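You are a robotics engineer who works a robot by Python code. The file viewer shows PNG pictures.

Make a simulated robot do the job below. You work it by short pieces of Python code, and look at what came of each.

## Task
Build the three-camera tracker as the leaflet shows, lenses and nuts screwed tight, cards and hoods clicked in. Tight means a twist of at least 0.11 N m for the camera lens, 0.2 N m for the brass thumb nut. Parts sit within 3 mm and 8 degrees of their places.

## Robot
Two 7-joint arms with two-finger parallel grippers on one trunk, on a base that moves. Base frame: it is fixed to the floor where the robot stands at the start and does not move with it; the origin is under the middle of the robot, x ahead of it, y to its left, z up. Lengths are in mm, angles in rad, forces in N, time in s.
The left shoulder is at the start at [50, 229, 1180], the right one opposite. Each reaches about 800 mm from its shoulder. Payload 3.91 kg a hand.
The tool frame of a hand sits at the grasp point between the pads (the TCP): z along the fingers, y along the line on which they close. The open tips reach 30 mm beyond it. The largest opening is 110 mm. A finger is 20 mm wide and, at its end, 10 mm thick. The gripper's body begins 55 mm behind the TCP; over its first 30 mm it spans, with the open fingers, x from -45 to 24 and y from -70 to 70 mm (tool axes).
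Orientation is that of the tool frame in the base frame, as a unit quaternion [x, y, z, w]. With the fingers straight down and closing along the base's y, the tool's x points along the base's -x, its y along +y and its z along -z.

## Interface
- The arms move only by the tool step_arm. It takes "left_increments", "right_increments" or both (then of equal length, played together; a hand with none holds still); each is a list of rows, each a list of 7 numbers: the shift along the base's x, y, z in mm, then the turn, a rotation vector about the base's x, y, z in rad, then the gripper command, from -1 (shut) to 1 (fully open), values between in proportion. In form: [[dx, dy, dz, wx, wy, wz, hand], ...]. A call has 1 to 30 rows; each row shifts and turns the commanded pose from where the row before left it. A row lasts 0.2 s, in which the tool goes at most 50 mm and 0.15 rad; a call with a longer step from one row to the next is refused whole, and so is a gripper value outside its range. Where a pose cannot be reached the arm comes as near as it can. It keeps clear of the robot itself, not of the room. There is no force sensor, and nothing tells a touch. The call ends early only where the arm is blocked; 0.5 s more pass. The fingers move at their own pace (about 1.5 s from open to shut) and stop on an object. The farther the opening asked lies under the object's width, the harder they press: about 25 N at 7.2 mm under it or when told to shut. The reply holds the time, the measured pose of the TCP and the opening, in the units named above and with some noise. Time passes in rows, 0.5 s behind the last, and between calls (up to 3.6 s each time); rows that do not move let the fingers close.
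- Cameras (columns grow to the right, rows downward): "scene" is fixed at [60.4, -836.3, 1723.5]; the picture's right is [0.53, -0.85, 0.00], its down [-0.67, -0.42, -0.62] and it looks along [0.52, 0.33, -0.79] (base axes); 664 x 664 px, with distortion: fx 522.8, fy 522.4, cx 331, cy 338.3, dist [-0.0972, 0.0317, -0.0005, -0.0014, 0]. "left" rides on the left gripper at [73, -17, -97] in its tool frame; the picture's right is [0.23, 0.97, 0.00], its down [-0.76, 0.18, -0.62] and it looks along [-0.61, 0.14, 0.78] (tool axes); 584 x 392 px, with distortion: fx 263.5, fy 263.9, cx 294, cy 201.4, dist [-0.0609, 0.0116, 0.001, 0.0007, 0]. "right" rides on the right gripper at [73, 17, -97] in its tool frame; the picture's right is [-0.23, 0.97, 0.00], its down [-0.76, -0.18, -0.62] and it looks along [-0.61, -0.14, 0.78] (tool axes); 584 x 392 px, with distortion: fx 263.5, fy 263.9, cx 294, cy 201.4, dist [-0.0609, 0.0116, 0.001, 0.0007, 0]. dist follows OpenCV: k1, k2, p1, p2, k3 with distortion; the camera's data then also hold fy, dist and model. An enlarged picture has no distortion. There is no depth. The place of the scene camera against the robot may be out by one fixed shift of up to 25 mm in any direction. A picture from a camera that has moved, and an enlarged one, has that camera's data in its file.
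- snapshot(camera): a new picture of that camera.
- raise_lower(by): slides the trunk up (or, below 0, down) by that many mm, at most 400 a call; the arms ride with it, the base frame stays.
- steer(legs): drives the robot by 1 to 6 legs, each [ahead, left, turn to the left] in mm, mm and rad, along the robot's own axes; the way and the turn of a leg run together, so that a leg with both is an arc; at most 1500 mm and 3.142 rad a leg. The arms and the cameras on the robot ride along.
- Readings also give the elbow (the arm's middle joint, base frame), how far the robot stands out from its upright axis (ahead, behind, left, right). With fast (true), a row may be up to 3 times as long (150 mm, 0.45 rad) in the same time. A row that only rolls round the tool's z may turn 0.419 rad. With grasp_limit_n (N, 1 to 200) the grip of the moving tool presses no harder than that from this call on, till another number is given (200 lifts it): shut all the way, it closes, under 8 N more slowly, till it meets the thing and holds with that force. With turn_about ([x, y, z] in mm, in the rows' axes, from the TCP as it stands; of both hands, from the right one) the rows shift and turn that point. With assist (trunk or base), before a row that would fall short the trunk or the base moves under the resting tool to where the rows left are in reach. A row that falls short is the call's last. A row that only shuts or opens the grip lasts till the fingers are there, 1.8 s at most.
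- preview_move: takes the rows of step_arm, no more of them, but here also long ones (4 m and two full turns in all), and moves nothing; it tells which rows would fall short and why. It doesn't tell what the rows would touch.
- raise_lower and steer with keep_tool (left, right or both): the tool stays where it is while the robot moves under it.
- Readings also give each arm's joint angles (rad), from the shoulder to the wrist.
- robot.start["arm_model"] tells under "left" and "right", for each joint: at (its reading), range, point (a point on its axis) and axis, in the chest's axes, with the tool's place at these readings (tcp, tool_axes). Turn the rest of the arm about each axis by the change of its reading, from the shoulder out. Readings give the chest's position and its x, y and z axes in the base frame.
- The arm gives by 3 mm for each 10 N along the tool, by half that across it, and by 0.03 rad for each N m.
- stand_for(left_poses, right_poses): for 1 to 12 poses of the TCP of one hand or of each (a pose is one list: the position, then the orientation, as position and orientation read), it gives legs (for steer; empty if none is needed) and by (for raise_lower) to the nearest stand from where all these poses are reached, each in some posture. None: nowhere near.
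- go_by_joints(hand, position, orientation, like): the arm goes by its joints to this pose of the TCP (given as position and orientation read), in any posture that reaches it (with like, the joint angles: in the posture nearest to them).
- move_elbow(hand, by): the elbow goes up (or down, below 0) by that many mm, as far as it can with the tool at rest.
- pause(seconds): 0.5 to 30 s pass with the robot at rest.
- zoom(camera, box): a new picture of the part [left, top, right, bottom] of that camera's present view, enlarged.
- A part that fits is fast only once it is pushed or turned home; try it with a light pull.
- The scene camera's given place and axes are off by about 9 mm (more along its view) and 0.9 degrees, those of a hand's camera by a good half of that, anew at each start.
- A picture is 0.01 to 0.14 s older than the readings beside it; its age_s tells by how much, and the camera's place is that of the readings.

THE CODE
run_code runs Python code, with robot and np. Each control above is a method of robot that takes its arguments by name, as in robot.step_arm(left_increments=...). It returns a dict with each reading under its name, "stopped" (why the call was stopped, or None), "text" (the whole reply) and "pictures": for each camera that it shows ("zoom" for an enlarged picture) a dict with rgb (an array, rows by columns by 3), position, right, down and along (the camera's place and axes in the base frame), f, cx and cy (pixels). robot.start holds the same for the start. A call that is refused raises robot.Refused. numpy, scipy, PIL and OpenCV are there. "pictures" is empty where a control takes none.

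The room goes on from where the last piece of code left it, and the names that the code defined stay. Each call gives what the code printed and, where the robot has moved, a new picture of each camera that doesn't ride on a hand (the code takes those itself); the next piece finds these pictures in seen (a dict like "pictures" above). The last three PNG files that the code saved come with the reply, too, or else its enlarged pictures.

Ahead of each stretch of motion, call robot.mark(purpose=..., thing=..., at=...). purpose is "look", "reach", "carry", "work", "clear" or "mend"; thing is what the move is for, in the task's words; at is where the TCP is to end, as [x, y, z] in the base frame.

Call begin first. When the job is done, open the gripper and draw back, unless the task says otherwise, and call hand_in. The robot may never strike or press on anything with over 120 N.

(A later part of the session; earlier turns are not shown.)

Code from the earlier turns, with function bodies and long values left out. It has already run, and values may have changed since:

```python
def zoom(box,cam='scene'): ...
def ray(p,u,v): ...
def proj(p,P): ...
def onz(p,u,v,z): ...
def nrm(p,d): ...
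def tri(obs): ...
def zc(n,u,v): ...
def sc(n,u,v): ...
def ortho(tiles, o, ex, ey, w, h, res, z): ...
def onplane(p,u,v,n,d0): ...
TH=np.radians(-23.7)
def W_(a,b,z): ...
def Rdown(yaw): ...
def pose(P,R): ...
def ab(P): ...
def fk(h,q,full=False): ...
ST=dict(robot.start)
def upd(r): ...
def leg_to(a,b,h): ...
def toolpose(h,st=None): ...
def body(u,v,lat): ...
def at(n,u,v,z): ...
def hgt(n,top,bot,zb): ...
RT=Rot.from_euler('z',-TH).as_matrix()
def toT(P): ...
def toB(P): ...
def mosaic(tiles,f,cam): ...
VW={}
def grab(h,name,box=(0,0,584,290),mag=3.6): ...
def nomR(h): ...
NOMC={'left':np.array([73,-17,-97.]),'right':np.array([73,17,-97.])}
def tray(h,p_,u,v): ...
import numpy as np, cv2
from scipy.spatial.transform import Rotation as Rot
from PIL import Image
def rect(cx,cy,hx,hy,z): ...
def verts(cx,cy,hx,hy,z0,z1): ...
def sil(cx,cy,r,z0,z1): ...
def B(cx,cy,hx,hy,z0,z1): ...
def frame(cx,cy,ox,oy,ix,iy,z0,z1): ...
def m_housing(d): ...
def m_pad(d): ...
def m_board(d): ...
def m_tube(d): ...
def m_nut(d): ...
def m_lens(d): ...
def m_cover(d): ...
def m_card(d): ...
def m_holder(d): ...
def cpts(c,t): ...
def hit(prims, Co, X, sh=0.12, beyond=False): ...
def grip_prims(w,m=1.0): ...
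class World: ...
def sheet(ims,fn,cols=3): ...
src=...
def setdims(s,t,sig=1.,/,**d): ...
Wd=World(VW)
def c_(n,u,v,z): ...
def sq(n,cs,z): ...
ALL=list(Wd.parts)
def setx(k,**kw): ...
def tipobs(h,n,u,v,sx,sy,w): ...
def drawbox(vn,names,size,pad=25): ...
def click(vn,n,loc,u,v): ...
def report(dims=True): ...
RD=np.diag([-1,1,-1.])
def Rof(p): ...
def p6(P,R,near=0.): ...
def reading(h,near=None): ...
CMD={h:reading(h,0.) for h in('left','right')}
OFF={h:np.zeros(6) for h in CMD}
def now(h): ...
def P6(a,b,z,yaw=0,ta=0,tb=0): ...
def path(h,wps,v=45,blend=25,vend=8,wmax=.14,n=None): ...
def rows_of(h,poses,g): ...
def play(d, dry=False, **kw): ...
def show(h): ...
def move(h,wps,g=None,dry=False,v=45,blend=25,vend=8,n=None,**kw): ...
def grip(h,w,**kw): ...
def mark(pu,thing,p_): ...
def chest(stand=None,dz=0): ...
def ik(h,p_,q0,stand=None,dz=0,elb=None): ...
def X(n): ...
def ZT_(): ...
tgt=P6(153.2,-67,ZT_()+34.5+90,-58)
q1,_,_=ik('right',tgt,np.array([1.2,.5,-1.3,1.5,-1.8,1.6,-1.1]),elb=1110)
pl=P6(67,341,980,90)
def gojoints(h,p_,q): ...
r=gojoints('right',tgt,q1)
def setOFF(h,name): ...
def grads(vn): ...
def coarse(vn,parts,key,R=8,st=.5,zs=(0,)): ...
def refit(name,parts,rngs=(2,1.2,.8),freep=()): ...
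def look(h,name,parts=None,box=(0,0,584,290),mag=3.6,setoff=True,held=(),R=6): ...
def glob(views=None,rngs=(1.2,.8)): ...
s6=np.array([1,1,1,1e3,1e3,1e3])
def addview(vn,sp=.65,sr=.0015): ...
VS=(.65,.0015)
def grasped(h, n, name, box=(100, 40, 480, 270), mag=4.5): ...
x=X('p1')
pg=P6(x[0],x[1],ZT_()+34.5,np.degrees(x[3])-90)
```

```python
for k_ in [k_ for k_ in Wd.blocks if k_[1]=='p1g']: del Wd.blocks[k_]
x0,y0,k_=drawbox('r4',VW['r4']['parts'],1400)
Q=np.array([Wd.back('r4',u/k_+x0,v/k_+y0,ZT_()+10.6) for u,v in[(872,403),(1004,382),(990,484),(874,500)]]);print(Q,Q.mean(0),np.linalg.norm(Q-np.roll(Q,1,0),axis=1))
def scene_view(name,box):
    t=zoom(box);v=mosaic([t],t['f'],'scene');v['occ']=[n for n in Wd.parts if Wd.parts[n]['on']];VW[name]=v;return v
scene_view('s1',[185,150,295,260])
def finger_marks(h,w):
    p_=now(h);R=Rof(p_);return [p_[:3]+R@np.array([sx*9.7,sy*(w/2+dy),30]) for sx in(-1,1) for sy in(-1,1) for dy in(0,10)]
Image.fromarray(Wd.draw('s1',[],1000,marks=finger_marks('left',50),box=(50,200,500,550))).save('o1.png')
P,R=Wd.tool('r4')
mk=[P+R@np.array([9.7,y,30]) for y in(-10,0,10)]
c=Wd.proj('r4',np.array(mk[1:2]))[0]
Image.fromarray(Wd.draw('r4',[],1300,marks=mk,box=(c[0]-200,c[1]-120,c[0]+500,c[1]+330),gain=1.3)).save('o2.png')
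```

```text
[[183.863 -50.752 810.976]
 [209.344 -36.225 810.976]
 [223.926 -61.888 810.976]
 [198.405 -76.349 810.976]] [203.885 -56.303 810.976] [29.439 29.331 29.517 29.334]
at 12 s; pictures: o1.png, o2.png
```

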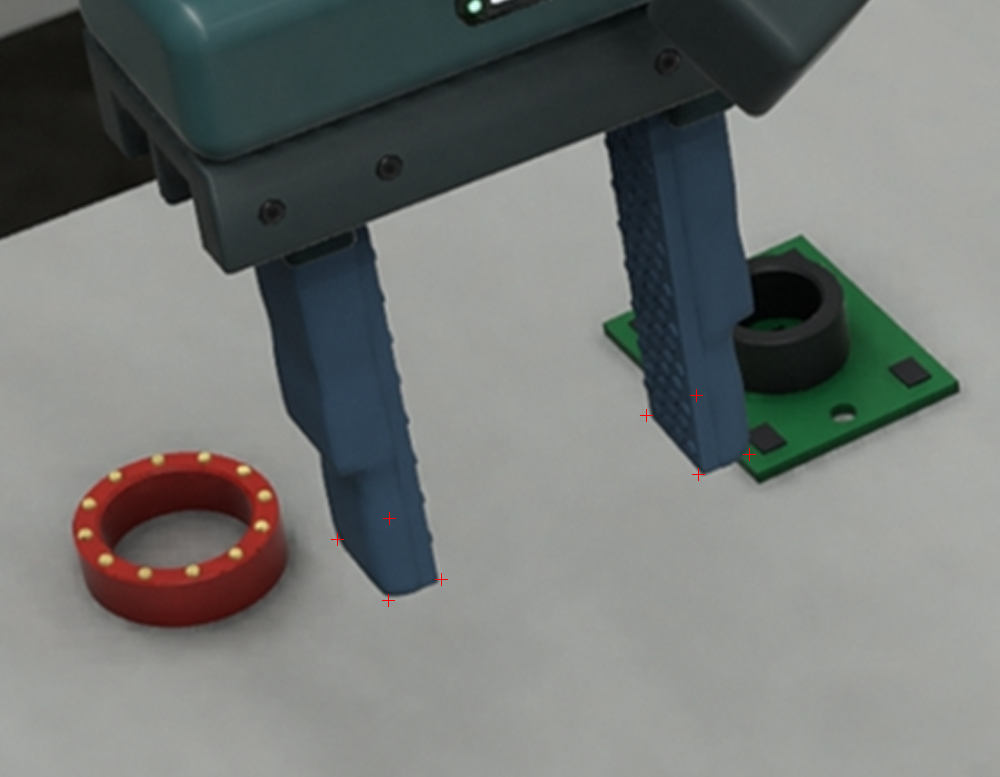

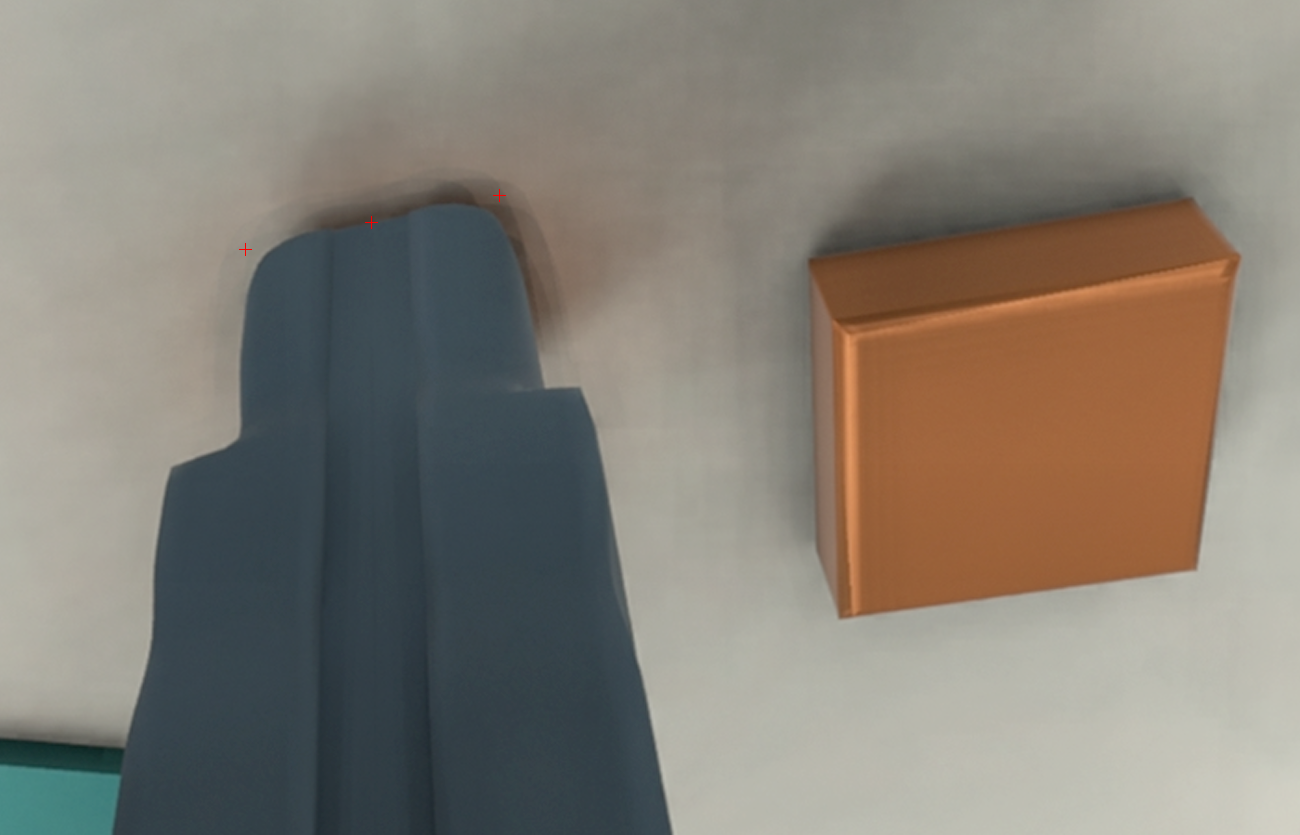

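```python
Wd.parts['p1g']['on']=False
Wd.part('p1b','pad',203.9,-56.3,0,np.radians(29.7));v=VW['r4'];v['parts']=[n for n in v['parts'] if n!='p1g']+['p1b'];v['occ']=v['parts']
refit('r4',v['parts'],(1.5,1,.7),freep=['p1b']);glob(['r4'],(.8,));report(False);setOFF('right','r4');print(X('p1b'))
x=X('p1b');pg=P6(x[0],x[1],ZT_()+31.3,np.degrees(x[3])-90)
mark('mend','first copper pad',pg)
c=now('right');up=np.array([0,0,1,0,0,0.])
ps=path('right',[c+up*22,pg+up*26,pg+up*14],v=14,blend=10,vend=6)
play({'right':(ps,44)})
look('right','r5',R=3);print(X('p1b'))
Image.fromarray(Wd.draw('r5',VW['r5']['parts'],1400)).save('o1.png')
```

```text
zt [800.161] [] sd [0.693]
cam:scene [10.519 -9.03  10.047] [-8.087  7.253 -1.23 ] sd [0.945 0.743 1.143]
cam:left [-0.308  3.829 -0.806] [5.22  2.957 8.62 ] sd [0.231 0.23  0.565]
cam:right [-2.808  0.874  4.562] [-0.773 -0.519 -0.493] sd [0.195 0.202 0.548]
tip [9.707 0.493 0.   ] [] sd [0.081 0.206 0.   ]
r4 true-cmd [-0.61 -0.43  0.18  4.12 -0.59  2.54] view corr [-1.56  1.2   1.24 -1.83 -2.21  0.07] true-read [-0.28 -0.37 -0.64  1.07 -0.88 -0.83]
[204.187 -56.55  800.161   0.516]
right t 14.0 now [204.2 -56.5 845.5] -60.4 read-cmd [-0.2  0.9 -0.4  1.8 -5.   1.9] w 44.0 q [ 1.22  0.29 -1.45  1.11 -1.88  1.44 -1.27] elb [ -12. -255. 1080.] chest z 1180.3
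r5 true-cmd [-0.25 -0.77  0.17  2.18 -4.68  1.22] view corr [-1.47  0.91  1.14 -0.18 -0.07 -0.21] true-read [-0.01 -1.66  0.55  0.35  0.33 -0.69]
{'r5/H': (159, 0.15), 'r5/h1': (102, 0.1), 'r5/h2': (112, 0.12), 'r5/n2': (14, 0.12), 'r5/l2': (30, 0.13), 'r5/cv': (54, 0.03), 'r5/p1b': (110, 0.15)}
[204.187 -56.55  800.161   0.516]
at 14 s; pictures: scene, o1.png
```

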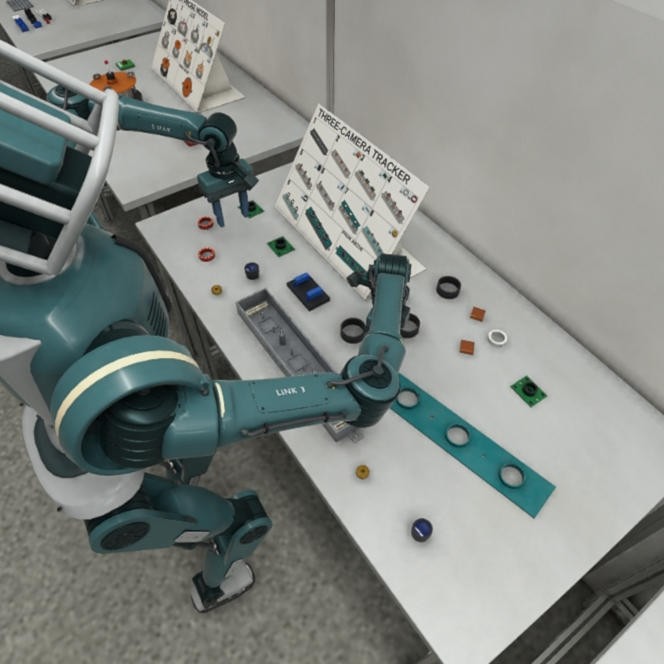

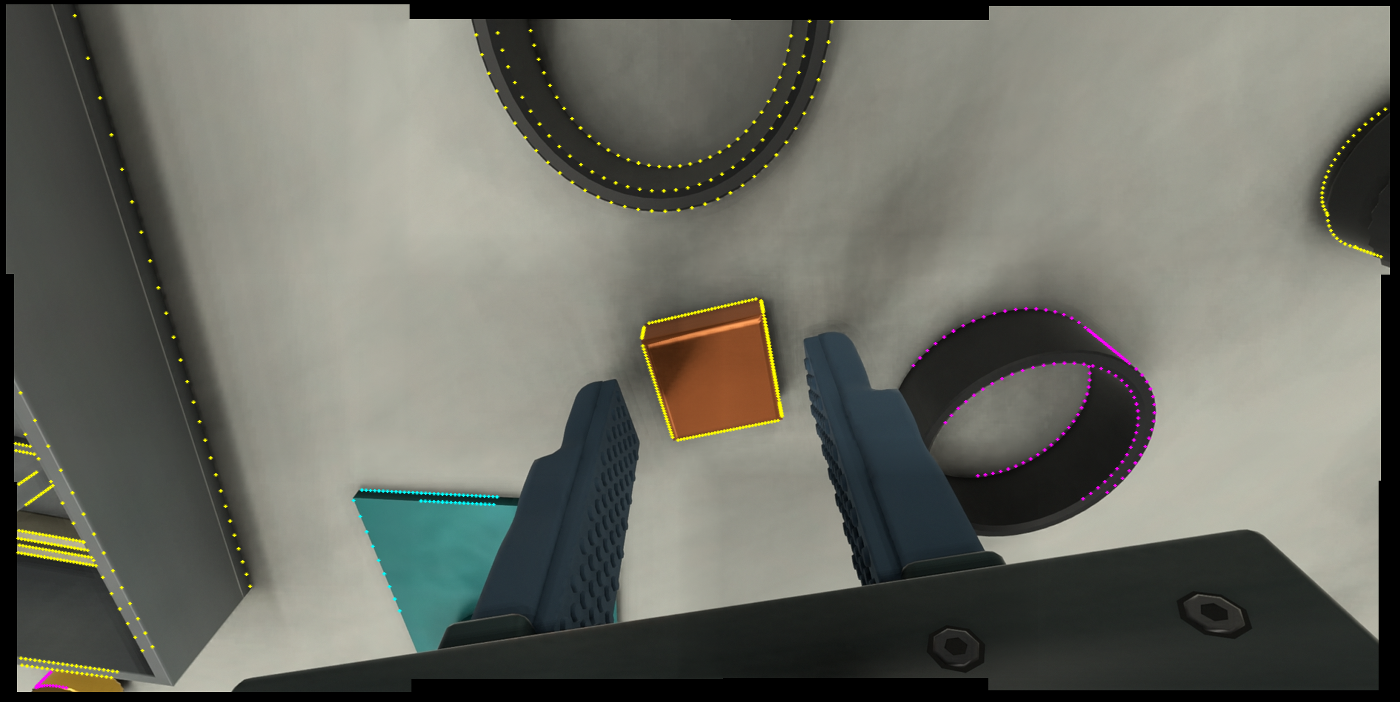

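```python
_setOFF=setOFF
def setOFF(h,name):
    _setOFF(h,name);OFF[h][4:]=0
OFF['right'][4:]=0;OFF['left'][4:]=0
move('right',[pg],g=38,v=8,vend=3)
grip('right',0,grasp_limit_n=6)
S_=robot.snapshot(camera='right')['pictures']['right']
Image.fromarray(zoom([200,90,400,224],'right')['rgb']).resize((1168,782)).save('o1.png')
```

```text
right t 15.0 now [204.2 -56.5 831.5] -60.4 read-cmd [-0.7  0.7  0.9 -0.1 -4.4 -0.6] w 38.0 q [ 1.2   0.28 -1.46  1.08 -1.89  1.42 -1.28] elb [ -14. -257. 1073.] chest z 1180.3
right t 16.2 now [204.2 -56.5 831.5] -60.4 read-cmd [-0.8  1.   0.8 -0.1 -4.4 -0.6] w 29.6 q [ 1.2   0.28 -1.46  1.08 -1.89  1.42 -1.28] elb [ -14. -257. 1073.] chest z 1180.3
at 16 s; pictures: scene, o1.png
```

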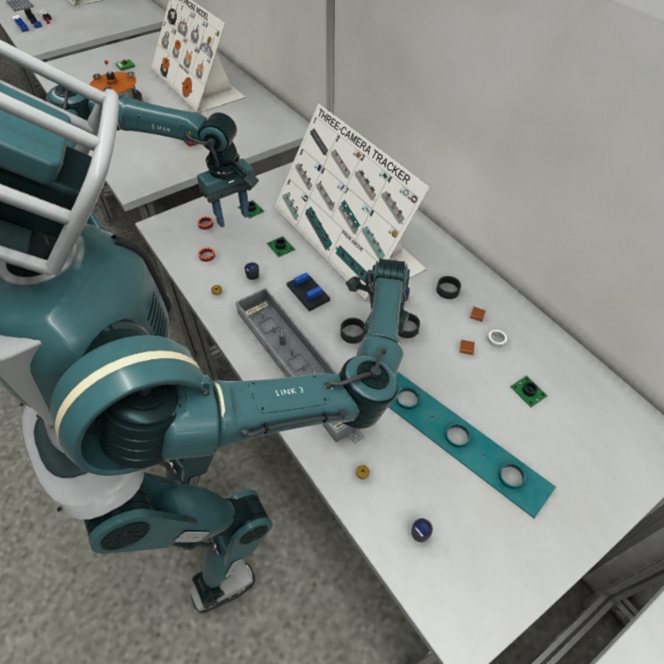

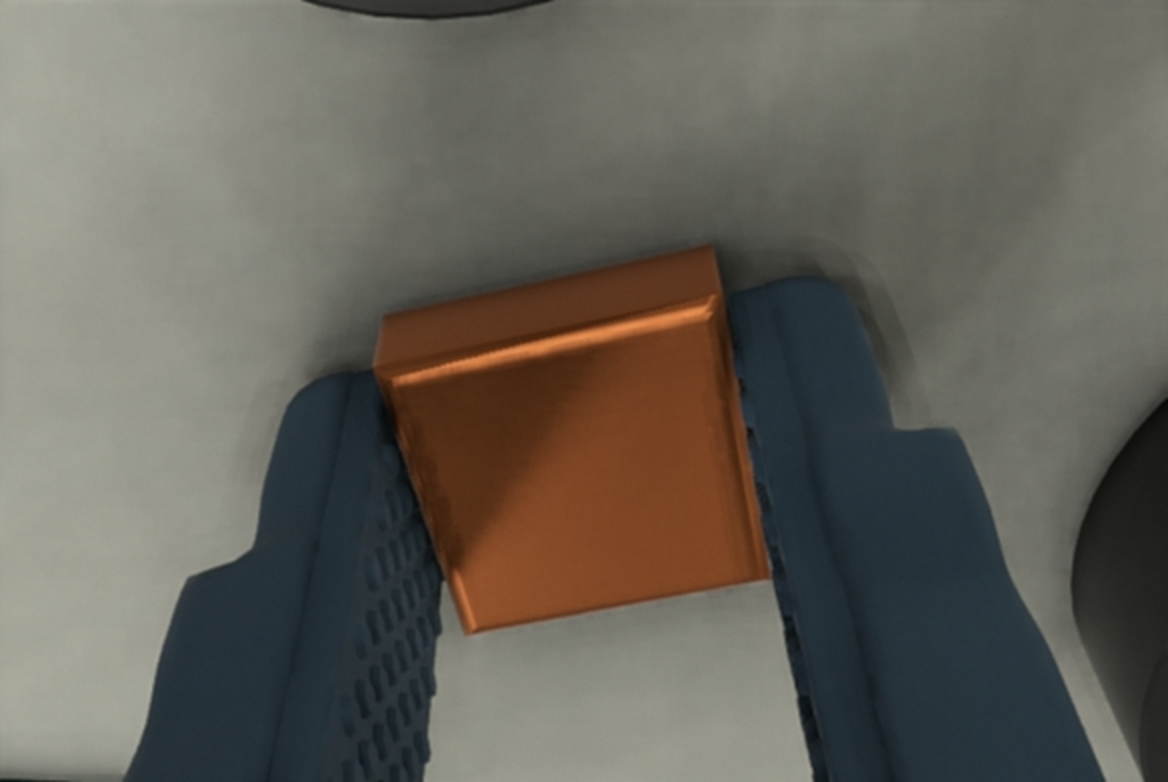

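```python
up=np.array([0,0,1,0,0,0.])
def HP(y,z=0,x=0):
    P,R=Wd.ppose('H');return P+R@np.array([x,y,z])
def tool_for(h,hn,Pobj,yaw_obj=None,yaw_tool=None,tilt=None):
    e=Wd.x['pose:'+hn];c=now(h)
    yaw=yaw_tool if yaw_tool is not None else yaw_obj-e[5]
    t=c[4:] if tilt is None else tilt
    p_=np.array([0,0,0,yaw,*t]);p_[:3]=np.array(Pobj)-Rof(p_)@RD@e[:3];return p_
def preplace(h,name,hn,parts=None,R=2.5,box=(40,0,544,280),mag=4.):
    look(h,name,parts,box,mag,held=[hn],R=R);old=Wd.x['pose:'+hn].copy()
    for rng in(1.,.7,.5):
        Wd.measure(name,hn,rng);Wd.solve(free=['pose:'+hn],keys=[(name,hn)],it=2,cs=rng)
    P,R_=Wd.ppose(hn,name);PH,RH=Wd.ppose('H');q_=p6(RH.T@(P-PH),RH.T@R_@RD)
    print('held change',((Wd.x['pose:'+hn]-old)*s6).round(2),Wd.stat([(name,hn)]),'| in housing frame',q_[:3].round(2),'yaw',round(np.degrees(q_[3]),2),'tilt',(q_[4:]*1e3).round(1))
    return q_
hn=grasped('right','p1b','r6')
pit=Wd.D('housing')['p'];yH=X('H')[3]
pp=tool_for('right',hn,HP(-pit,14),yH)
print(pp);mark('carry','first copper pad to its pocket',pp-up*8)
c=now('right');hi=ZT_()+31+75
move('right',[np.r_[c[:2],hi,c[3:]],np.r_[pp[:2],hi+5,pp[3:]],pp],blend=22,v=35,vend=5)
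preplace('right','r7',hn)
Image.fromarray(Wd.draw('r7',['H',hn],1400)).save('o1.png')
```

```text
r6 true-cmd [-0.58  0.    0.29  0.32 -3.94 -2.27] view corr [ 0.34  0.55 -0.98 -0.7  -0.76  0.34] true-read [ 0.27 -0.99 -0.51  0.44  0.49 -1.63]
{'r6/H': (54, 0.2), 'r6/h1': (98, 0.06), 'r6/h2': (116, 0.08), 'r6/l2': (12, 0.12), 'r6/cv': (62, 0.05), 'r6/p1bg': (55, 0.09)}
held p1bh [   0.671    0.003  -31.428   -0.035    4.542 1567.928] moved by [ 0.077  0.07   0.     0.     0.    -4.729]
[  28.568 -115.363  845.589   -1.567    0.       0.   ]
right t 19.2 now [  28.6 -115.4  845.6] -89.8 read-cmd [ 1.2  0.  -0.8 -0.6 -3.4  2.2] w 29.8 q [ 1.06  0.76 -1.46  1.99 -2.    1.5  -0.36] elb [ -91. -389. 1066.] chest z 1180.3
r7 true-cmd [ 0.29  0.12 -0.43  1.36 -3.86  0.94] view corr [-0.12  1.03  0.38 -0.75 -2.55  0.88] true-read [-0.88  0.09  0.36  1.94 -0.5  -1.24]
{'r7/H': (326, 0.11), 'r7/cv': (88, 0.06)}
held change [-0.22 -0.    0.11 -2.01 -0.14  1.02] {'r7/p1bh': (55, 0.04)} | in housing frame [   0.83 -124.32   13.39] yaw 0.12 tilt [0.5 3. ]
at 19 s; pictures: scene, o1.png
```

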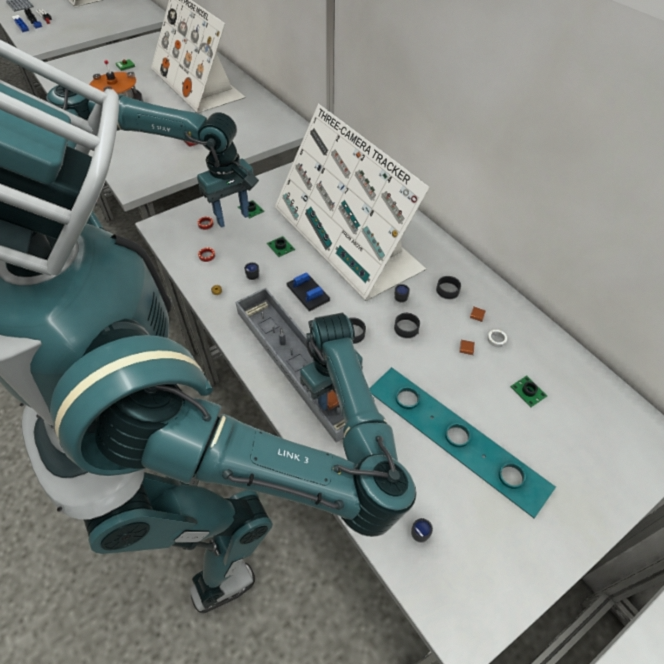

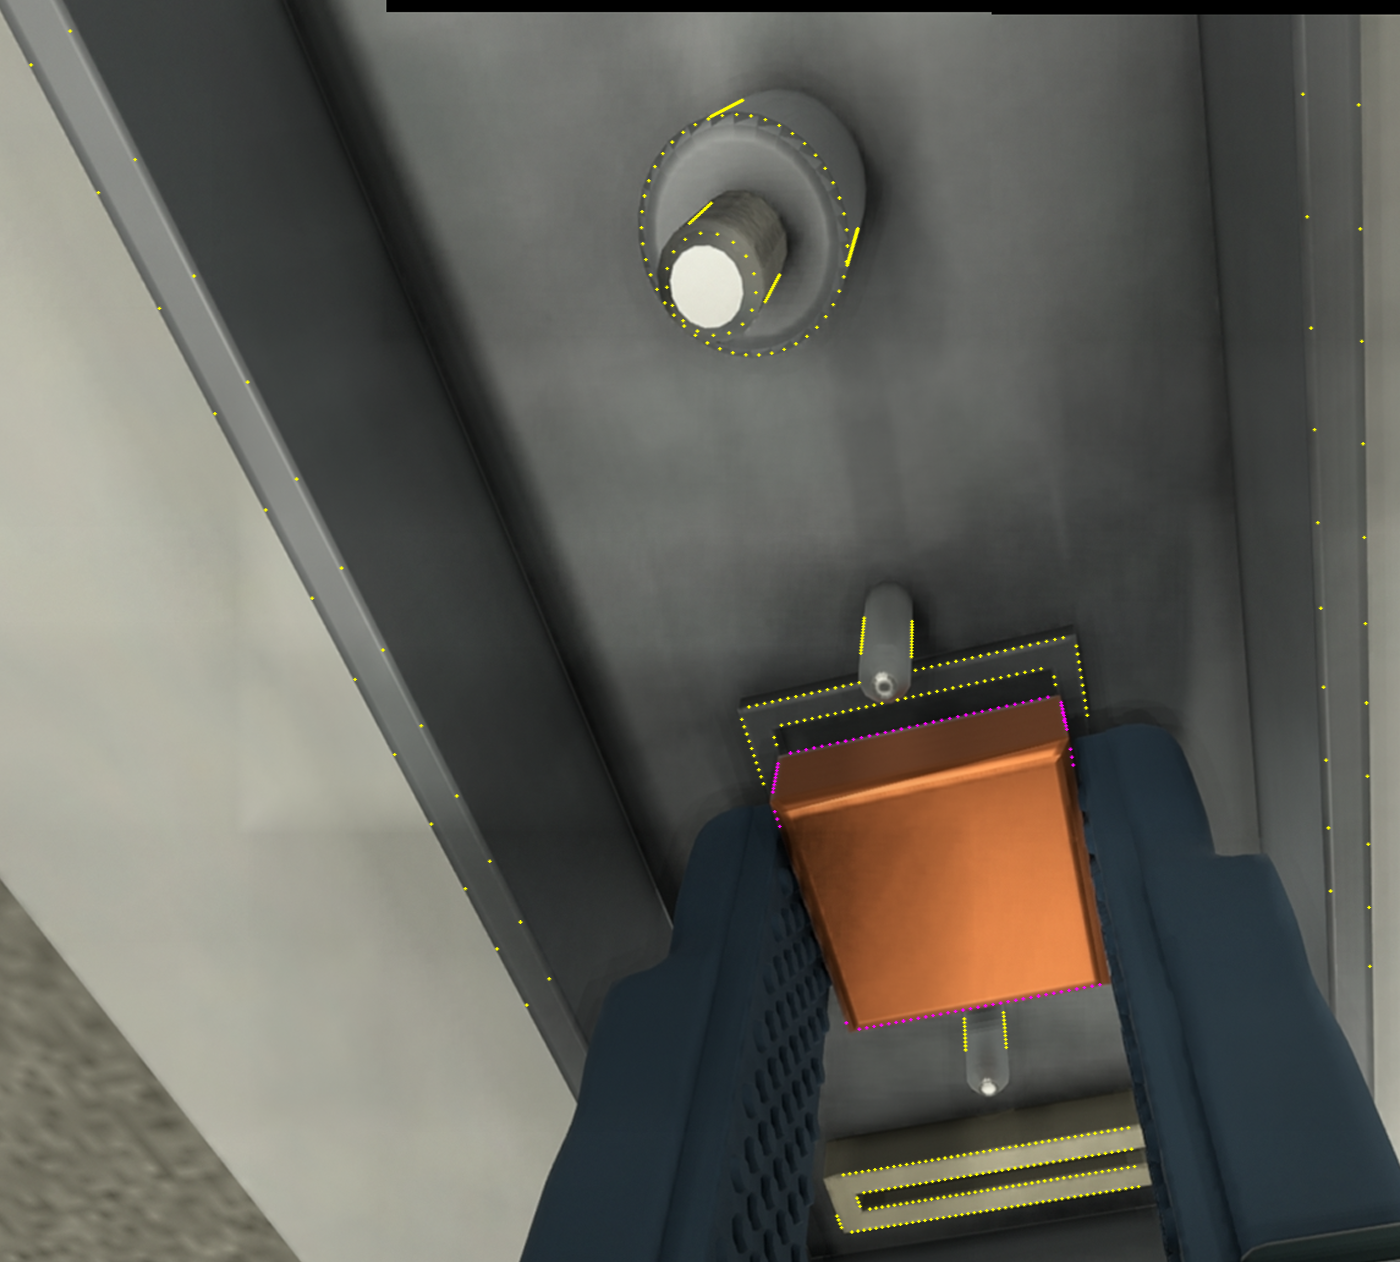

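```python
src=src.replace("('C',0,y,d['zs'],d['rs']-.4)","('C',0,y,d['zs'],d['rs']-.85)").replace("m=int(np.clip(Ln/step,2,60))","m=int(np.clip(Ln/step,2,130))")
_W=Wd;exec(src);Wd.__class__=World
pp=tool_for('right',hn,HP(-pit,5.7),yH);print(pp-now('right'))
move('right',[pp+up*4,pp],v=4,vend=2,blend=1)
preplace('right','r8',hn,R=1.5)
Image.fromarray(Wd.draw('r8',[hn,'H'],1000,box=(*(Wd.proj('r8',HP(-pit,8)[None])[0]-300),*(Wd.proj('r8',HP(-pit,8)[None])[0]+300)),gain=1.4)).save('o1.png')
```

```text
[-0.862 -0.334 -7.684 -0.002  0.     0.   ]
right t 20.3 now [  28.6 -115.6  837.2] -89.8 read-cmd [ 0.6  0.5  1.1  1.5 -1.7  1.1] w 29.6 q [ 1.04  0.76 -1.47  1.98 -2.02  1.48 -0.36] elb [ -91. -388. 1066.] chest z 1180.3
r8 true-cmd [-0.29 -0.18  1.44  3.92 -2.57  0.21] view corr [-0.28  0.79  2.05 -1.81 -3.15  0.3 ] true-read [-0.85 -0.66  0.36  2.43 -0.89 -0.88]
{'r8/H': (328, 0.11), 'r8/cv': (73, 0.05)}
held change [ 0.03 -0.01 -0.31  2.    9.68 -2.22] {'r8/p1bh': (53, 0.12)} | in housing frame [  -0.59 -124.94    7.27] yaw 0.02 tilt [11.5  0.3]
at 20 s; pictures: scene, o1.png
```

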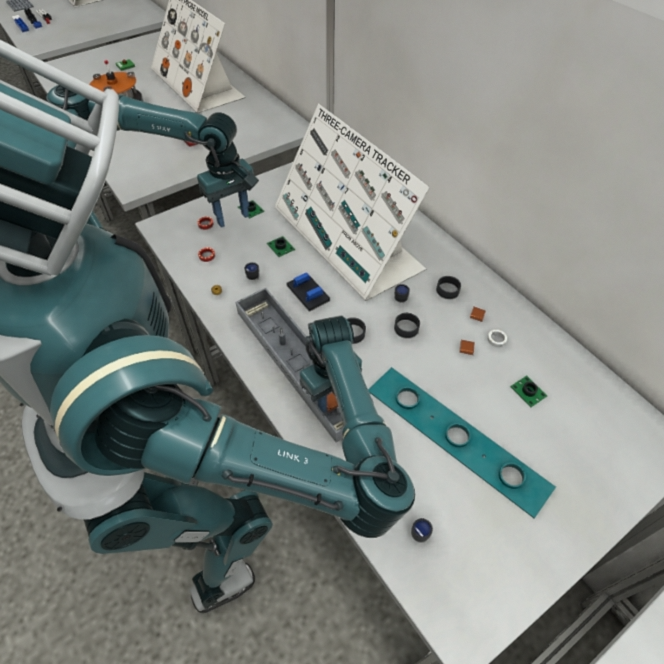

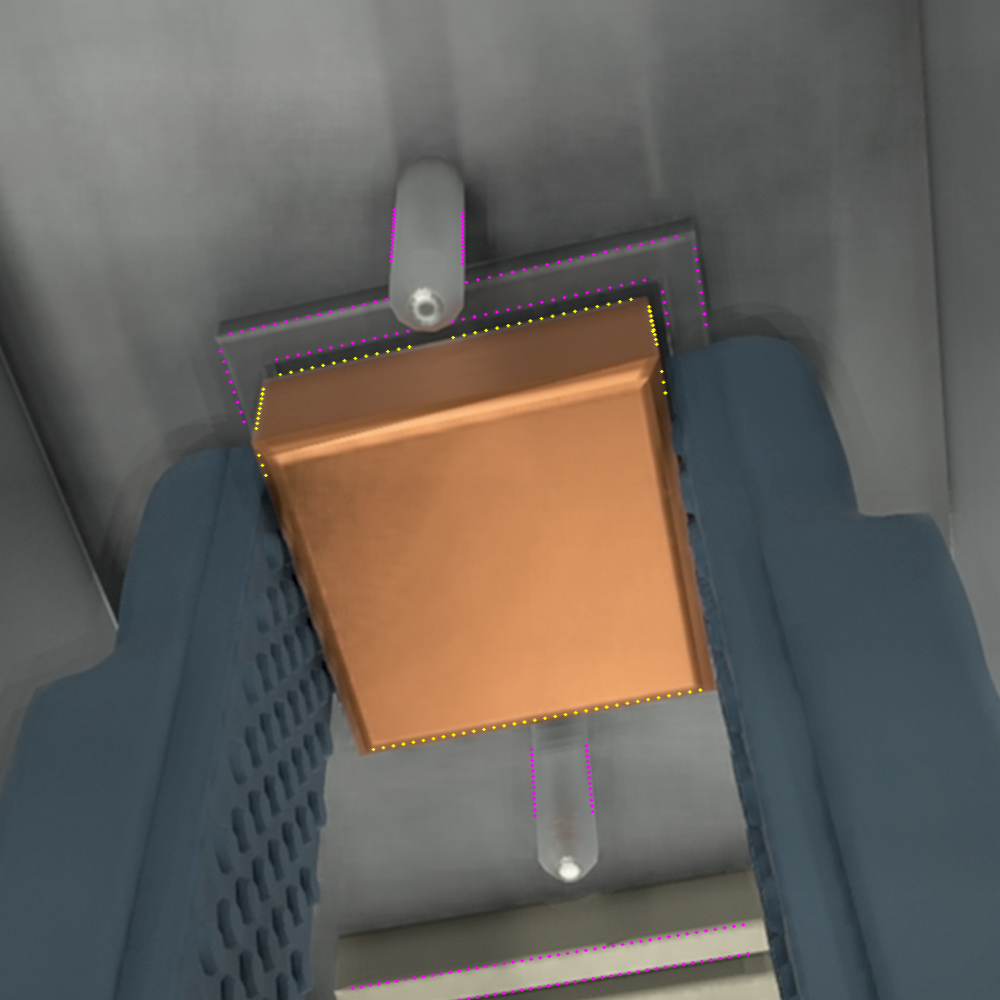

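```python
OFF['right'][2]=-0.2
c=now('right')
play({'right':([CMD['right']+[.35,.3,.5,0,0,0],CMD['right']+[.7,.6,.3,0,0,0],CMD['right']+[.7,.6,0,0,0,0]],None)})
preplace('right','r9',hn,R=1.5)
def near(vn,P,r=300): c=Wd.proj(vn,np.array(P)[None])[0];return (*(c-r),*(c+r))
Image.fromarray(Wd.draw('r9',[hn,'H'],800,box=near('r9',HP(-pit,8)),gain=1.4)).save('o1.png')
```

```text
right t 20.9 now [  28.7 -115.3  837.4] -89.7 read-cmd [-0.1 -0.1  1.   1.5 -1.7  1.1] w 29.4 q [ 1.04  0.76 -1.47  1.98 -2.02  1.48 -0.36] elb [ -91. -388. 1066.] chest z 1180.3
r9 true-cmd [-0.65 -0.76  0.57  3.36 -2.22 -0.12] view corr [-0.06  0.84  1.39 -1.68 -3.41  0.01] true-read [-0.51 -0.64 -0.41  1.87 -0.55 -1.21]
{'r9/H': (327, 0.13), 'r9/cv': (73, 0.05)}
held change [-0.39  0.05 -0.01  1.2  -8.43  1.52] {'r9/p1bh': (35, 0.01)} | in housing frame [  -0.19 -124.51    6.39] yaw 0.07 tilt [ 3.4 -1.3]
at 21 s; pictures: scene, o1.png
```

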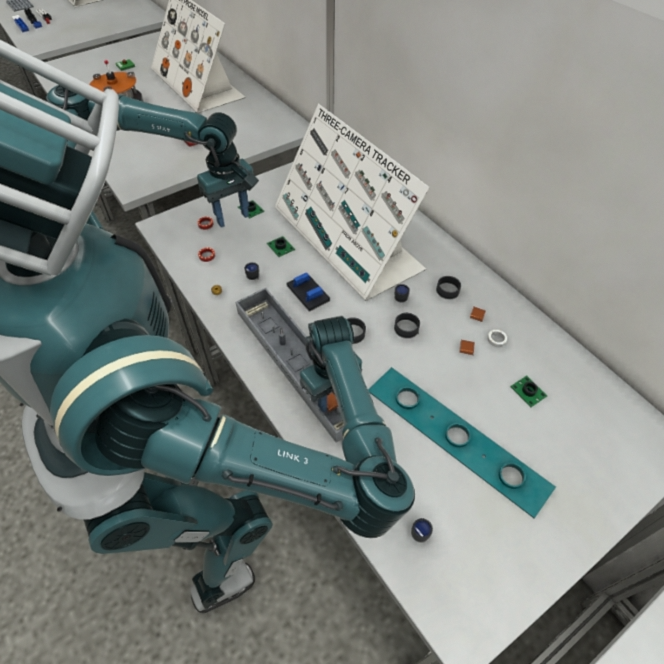

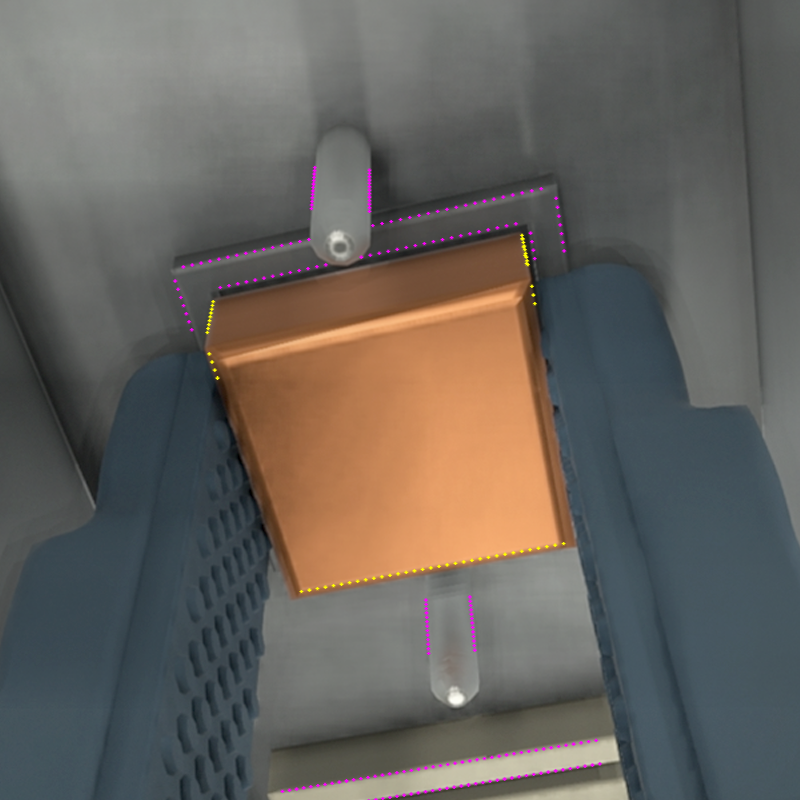

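```python
mark('clear','first copper pad',now('right')+up*70)
grip('right',34.5)
def seated(h,name,n,t,y,z,yaw=0,mag=4.,box=(40,0,544,280)):
    Wd.parts[n]=dict(t=t,frame='H',on=False);rnd=t in('ring','hood','nut','lens')
    Wd.add('pose:'+n,[0,y,z,0,0,yaw],[1,1,2,.03,.03,1e-5 if rnd else .03])
    look(h,name,None,box,mag,held=[n],R=2)
    coarse(name,[n],'pose:'+n,1,.25,zs=(-2,-1,0,1,2))
    for rng in(1.2,.8,.5):
        Wd.measure(name,n,rng);Wd.solve(free=['pose:'+n],keys=[(name,n)],it=2,cs=rng)
    Wd.parts[n]['on']=True;print(n,(Wd.x['pose:'+n]*s6).round(2),'sd',(Wd.sd['pose:'+n]*s6).round(2),Wd.stat([(name,n)]))
seated('right','r10','P3','pad',-pit,4)
Image.fromarray(Wd.draw('r10',['P3','H'],800,box=near('r10',HP(-pit,8)),gain=1.4)).save('o1.png')
```

```text
right t 21.5 now [  28.3 -115.9  838.2] -89.7 read-cmd [ 0.4  0.7  0.2  1.5 -1.7  1.1] w 34.6 q [ 1.04  0.76 -1.47  1.98 -2.02  1.49 -0.36] elb [ -91. -387. 1064.] chest z 1180.3
r10 true-cmd [-0.28 -0.18  0.55  3.32 -2.57 -0.41] view corr [ 1.56  1.09  1.15 -1.24 -1.57  1.24] true-read [-0.64 -0.93  0.36  1.84 -0.89 -1.5 ]
{'r10/H': (321, 0.11), 'r10/cv': (73, 0.05)}
P3 [  -0.11 -123.84    5.42   14.26   -9.41    1.77] sd [ 0.06  0.25  0.33 23.71  7.85  3.97] {'r10/P3': (91, 0.04)}
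at 22 s; pictures: scene, o1.png
```

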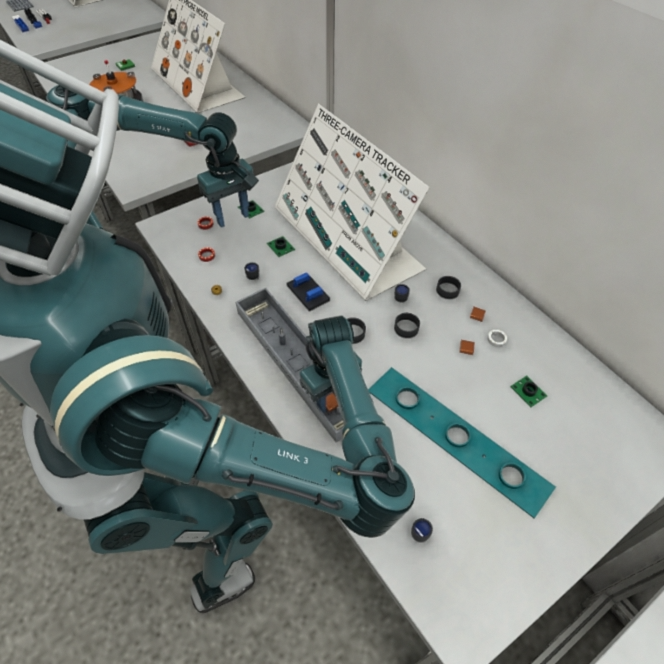

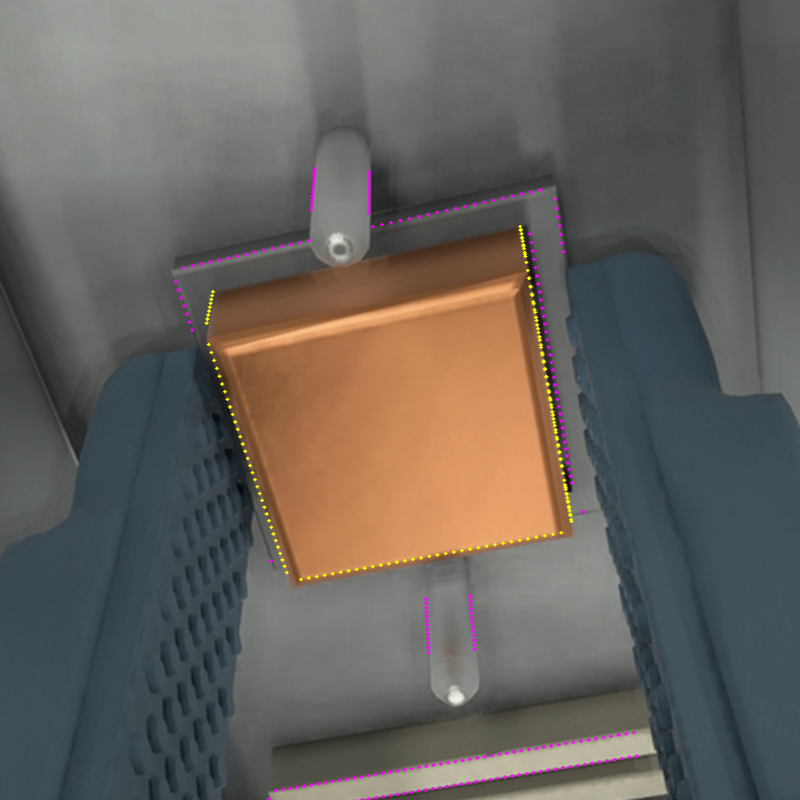

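```python
def stand():
    x,y,t=ST['robot x, y, heading'];return np.array([*toT([x,y,0])[:2],t-TH])
def ride(p_,s0,s1):
    d=s1[2]-s0[2];R=np.array([[np.cos(d),-np.sin(d)],[np.sin(d),np.cos(d)]]);o=np.array(p_,float).copy();o[:2]=s1[:2]+R@(o[:2]-s0[:2]);o[3]+=d;o[4:]=R@o[4:];return o
def drive(a,b,hd):
    s0=stand();r=upd(robot.steer(legs=[leg_to(a,b,hd)]));s1=stand()
    for h in CMD:
        c=ride(CMD[h],s0,s1);OFF[h]=np.r_[OFF[h][:4]*[0,0,1,0],0,0];CMD[h]=c;show(h)
    print('stand',s1[:2],np.degrees(s1[2]));return r
NS=np.array([-214,30,np.radians(8)])
x=X('p2');pg=P6(x[0],x[1],ZT_()+31.3,np.degrees(x[3])-90)
pre=ride(pg+up*65,NS,stand());print(pre)
c=now('right');ps=path('right',[c+up*75,pre+up*10],blend=22,v=35,vend=12)
mark('reach','second copper pad',pg)
play({'right':(ps,[34.5 if p_[2]<885 and i<6 else 42 for i,p_ in enumerate(ps)])})
scene_view('s2',[280,345,390,455]);Image.fromarray(VW['s2']['rgb']).save('o1.png')
drive(-214,30,8)
```

```text
[ 188.486 -239.344  896.461   -0.979    0.       0.   ]
right t 24.0 now [ 188.5 -239.3  906.5] -56.1 read-cmd [ 1.   0.9 -0.2  0.5 -2.5 -1.4] w 41.7 q [ 1.27  0.76 -1.36  1.38 -1.78  1.52 -1.57] elb [ -70. -391. 1111.] chest z 1180.3
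STOPPED stopped in leg 1: the robot was blocked (the scanner: something stands in the base's way); the commanded pose is now the measured one
left t 29.6 now [144.5 388.9 979.5] 98.4 read-cmd [  3.   -1.9   0.  -16.2  -1.   -1.7] w 49.8 q [ 1.75  1.15 -1.82  1.97 -1.54  1.46 -0.77] elb [ -98.  558. 1204.] chest z 1180.8
right t 29.6 now [ 349.4 -167.4  906.5] -47.9 read-cmd [-3.3 -2.7  1.2 -5.8  0.   0. ] w 41.7 q [ 1.27  0.76 -1.36  1.37 -1.78  1.52 -1.57] elb [ 110. -356. 1115.] chest z 1180.8
stand [-221.948   30.675] 7.886364854389276
at 30 s; pictures: scene, o1.png
```

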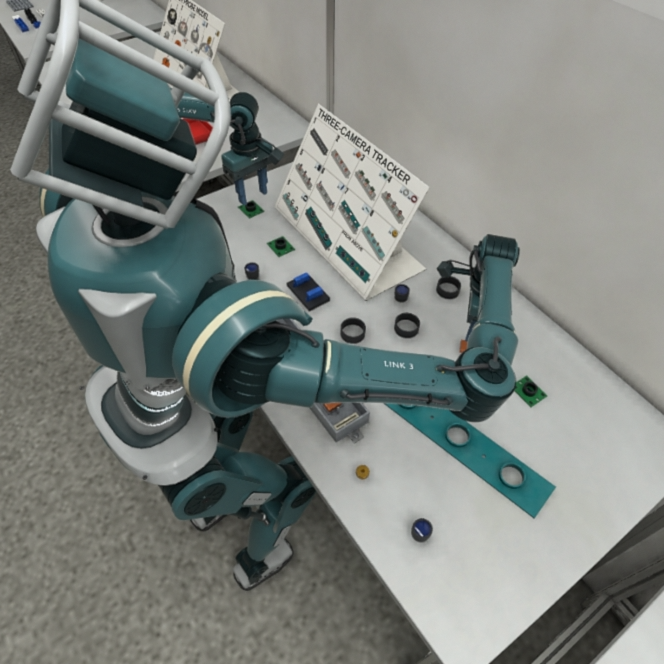

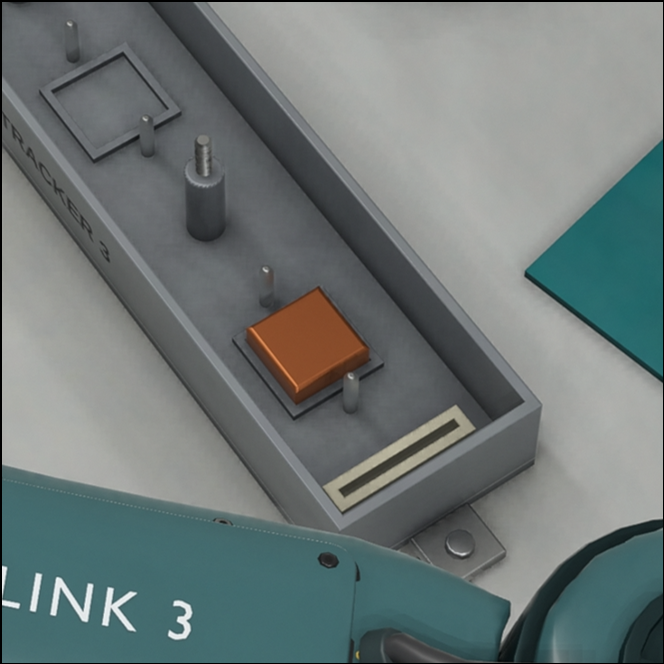

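```python
def resync():
    for h in CMD: CMD[h]=reading(h);OFF[h]=np.zeros(6)
resync()
look('right','r11',R=8);look('left','l4',R=8)
Wd.measure('s2','P3',1.2);Wd.measure('s2','H',1);VW['s2']['parts']=['P3','H']
glob(['r11','l4','r7','r8','r3'],(1.2,.8));report();setOFF('right','r11');setOFF('left','l4');print(X('p2'),Wd.x['pose:P3']*s6)
Image.fromarray(Wd.draw('r11',VW['r11']['parts'],1300)).save('o1.png')
```

```text
r11 true-cmd [-0.93 -0.38 -0.69 -0.07  0.06 -0.1 ] view corr [-0.97 -0.58  1.44 -0.13 -0.7   0.32] true-read [-0.93 -0.38 -0.69 -0.07  0.06 -0.1 ]
{'r11/p2': (85, 0.09), 'r11/p3': (86, 0.07), 'r11/b3': (44, 0.11), 'r11/rw': (21, 0.1), 'r11/h3': (42, 0.06), 'r11/cv': (545, 0.16)}
l4 true-cmd [-0.91 -2.74 -0.64  2.21 -3.05  3.72] view corr [-0.04 -2.71  1.54 -1.07  1.18 -2.39] true-read [-0.91 -2.74 -0.64  2.21 -3.05  3.72]
{'l4/b2': (330, 0.14), 'l4/r1': (145, 0.08), 'l4/r2': (169, 0.12), 'l4/n1': (110, 0.21), 'l4/l1': (63, 0.14)}
zt [799.74] [] sd [0.36]
cam:scene [11.088 -9.204  8.521] [-8.194  6.683 -1.319] sd [0.71  0.584 0.868]
cam:left [-0.454  3.939 -1.139] [5.617 3.952 8.941] sd [0.209 0.196 0.36 ]
cam:right [-2.981  0.948  4.229] [-0.759  0.559 -0.887] sd [0.138 0.137 0.291]
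tip [9.728 0.616 0.   ] [] sd [0.076 0.126 0.   ]
housing {'W': 39.79, 'L': 199.47, 'Wi': 36.22, 'Li': 195.35, 'H': 39.7, 'p': 124.73, 'po': 18.38, 'pi': 15.41, 'zp': 7.44, 'dp': 24.94, 'rp': 2.47, 'rb': 6.92, 'rs': 2.86, 'zb': 38.75, 'zs': 57.15, 'bs': 177.5, 'sl': 26.93, 'sw': 5.65, 'zk': 12.68, 'tl': 23.28, 'tw': 1.67}
pad {'s': 15.26, 'h': 10.23}
board {'W': 24.89, 'L': 30.92, 't': 2.68, 'h': 15.94, 'ro': 14.61, 'ri': 10.15, 'dp': 24.97, 'rh': 2.78, 'kx': 17.93, 'ky': 22.91, 'kw': 3.14, 'kl': 4.18}
ring {'ro': 20.91, 'ri': 15.49, 'h': 10.57}
hood {'ro': 28.47, 'ri': 24.91, 'h': 22.26}
nut {'ro': 12.53, 'ri': 3.62, 'h': 12.3}
lens {'h': 32.66, 'ro': 17.53, 'z2': 20.0, 'r1': 16.16, 'z1': 6.55, 'r0': 12.7}
cover {'W': 39.89, 'L': 199.72, 't': 3.8, 'p': 124.81, 'h': 13.41, 'ri': 21.44, 'ro': 24.41, 'rh': 3.6}
card {'gl': 18.04, 'gw': 5.99, 'h': 33.25, 'z1': 20.47, 'bl': 22.94, 'bw': 1.49, 'z2': 23.38, 'z0': 10.0}
holder {'W': 29.86, 'L': 49.87, 'h': 11.35}
r11 true-cmd [-0.35 -0.33 -1.05 -0.66  0.28  0.65] view corr [-0.38 -0.53  1.09  0.09  0.05 -0.27] true-read [-0.35 -0.33 -1.05 -0.66  0.28  0.65]
l4 true-cmd [-0.88 -1.65 -0.79  2.23 -2.39  2.9 ] view corr [-0.   -1.62  1.4  -0.42  0.36 -2.36] true-read [-0.88 -1.65 -0.79  2.23 -2.39  2.9 ]
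[ 358.08  -167.128  799.74     0.741] [  -0.26  -124.397    5.405   -0.015   -8.222    0.859]
at 30 s; pictures: o1.png
```

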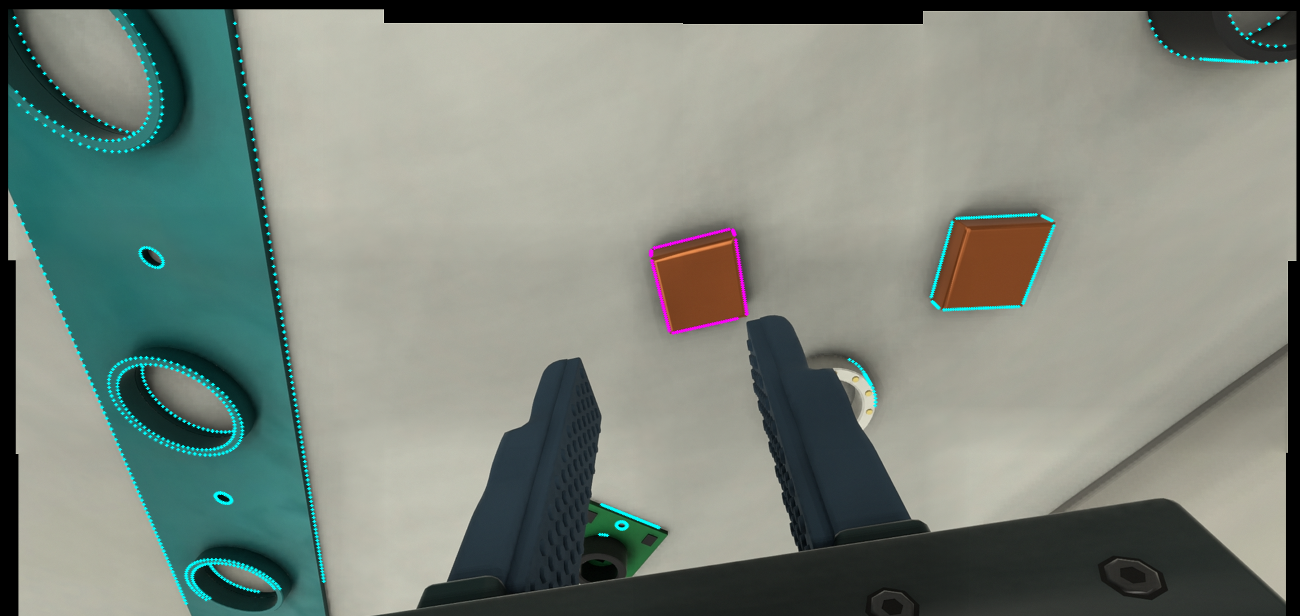

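```python
x=X('p2');pg=P6(x[0],x[1],ZT_()+31.0,np.degrees(x[3])-90)
mark('reach','second copper pad',pg)
move('right',[pg+up*25,pg],g=39,v=25,vend=3)
grip('right',0,grasp_limit_n=6)
hn=grasped('right','p2','r12')
Image.fromarray(Wd.draw('r12',['p2g'],600,pad=80)).save('o1.png')
pit=Wd.D('housing')['p'];yH=X('H')[3]
pp=tool_for('right',hn,HP(0,11),yH);c=now('right');hi=ZT_()+31+68
wp=[np.r_[c[:2],hi-15,c[3:]],np.r_[pp[:2],hi,pp[3:]],pp]
move('right',wp,blend=18,v=40,vend=5,dry=True)
```

```text
right t 31.9 now [ 358.1 -167.1  830.7] -47.6 read-cmd [-0.3 -0.1 -1.1 -4.  -3.1  4.7] w 39.2 q [ 1.17  0.66 -1.4   1.19 -1.83  1.38 -1.66] elb [ 114. -329. 1084.] chest z 1180.8
right t 33.1 now [ 358.1 -167.1  830.7] -47.6 read-cmd [-0.3 -0.1 -1.1 -4.  -3.1  4.7] w 29.8 q [ 1.17  0.66 -1.4   1.19 -1.83  1.38 -1.66] elb [ 114. -329. 1084.] chest z 1180.8
r12 true-cmd [-0.14 -0.22 -0.78 -3.87  0.5   5.06] view corr [-0.09  0.29  1.49  1.08 -0.83  1.  ] true-read [ 0.18 -0.07  0.31  0.17  3.58  0.32]
{'r12/p3': (86, 0.04), 'r12/cv': (99, 0.05), 'r12/p2g': (54, 0.03)}
held p2h [   0.125   -0.004  -31.272    3.41    -3.779 1573.221] moved by [ 0.126  0.034  0.     0.     0.    -0.781]
preview 16 rows: every row is in reach
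at 33 s; pictures: scene, o1.png
```

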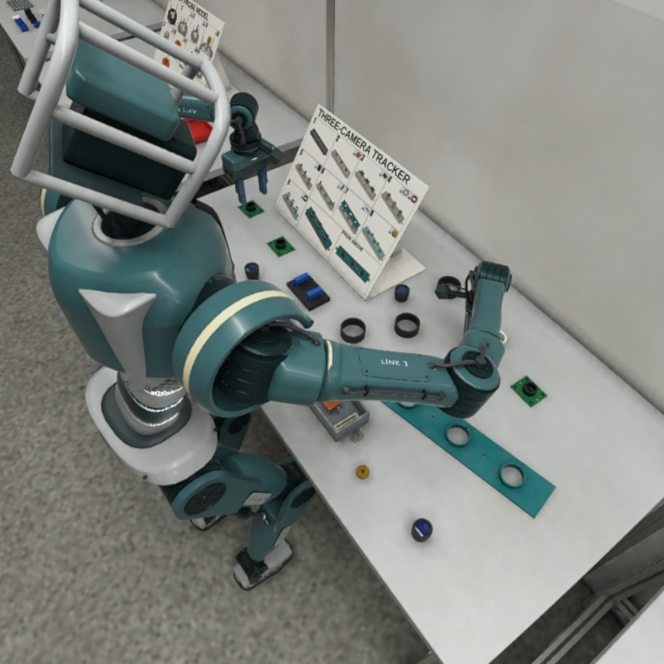

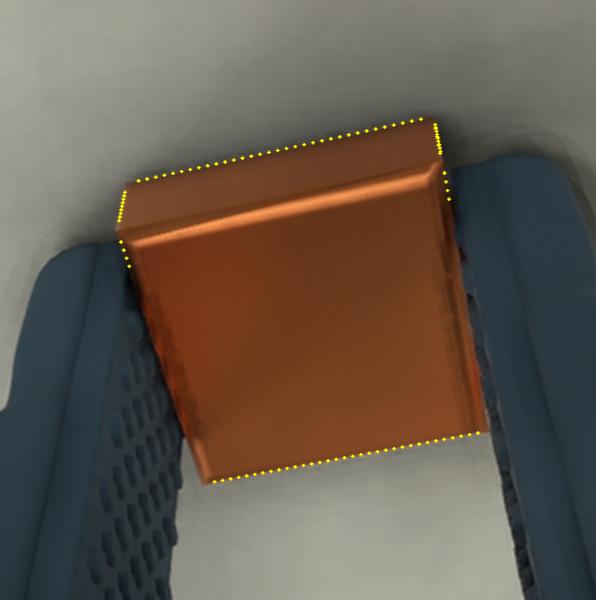

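```python
mark('carry','second copper pad to its pocket',pp-up*5)
move('right',wp,blend=18,v=40,vend=5)
q_=preplace('right','r13',hn,R=4)
Image.fromarray(Wd.draw('r13',[hn,'H'],800,box=near('r13',HP(0,8),400),gain=1.4)).save('o1.png')
```

```text
right t 36.7 now [ 28.4   8.9 842. ] -90.0 read-cmd [-0.4 -0.2 -0.1 -1.5  0.   0. ] w 29.8 q [ 0.99  0.48 -1.63  2.25 -2.18  1.64  0.32] elb [ 109. -284. 1019.] chest z 1179.9
r13 true-cmd [ 0.15 -0.85 -1.36  0.14  1.56 -2.5 ] view corr [-0.16  0.65  0.73 -0.61  0.11  0.9 ] true-read [ 0.5  -0.64 -1.27  1.65  1.56 -2.5 ]
{'r13/H': (278, 0.05), 'r13/h1': (35, 0.02)}
held change [-0.28 -0.01  0.3   0.4  -7.58 -1.62] {'r13/p2h': (54, 0.03)} | in housing frame [ 0.36 -0.31 10.72] yaw 0.14 tilt [-9.8 -6.3]
at 37 s; pictures: scene, o1.png
```

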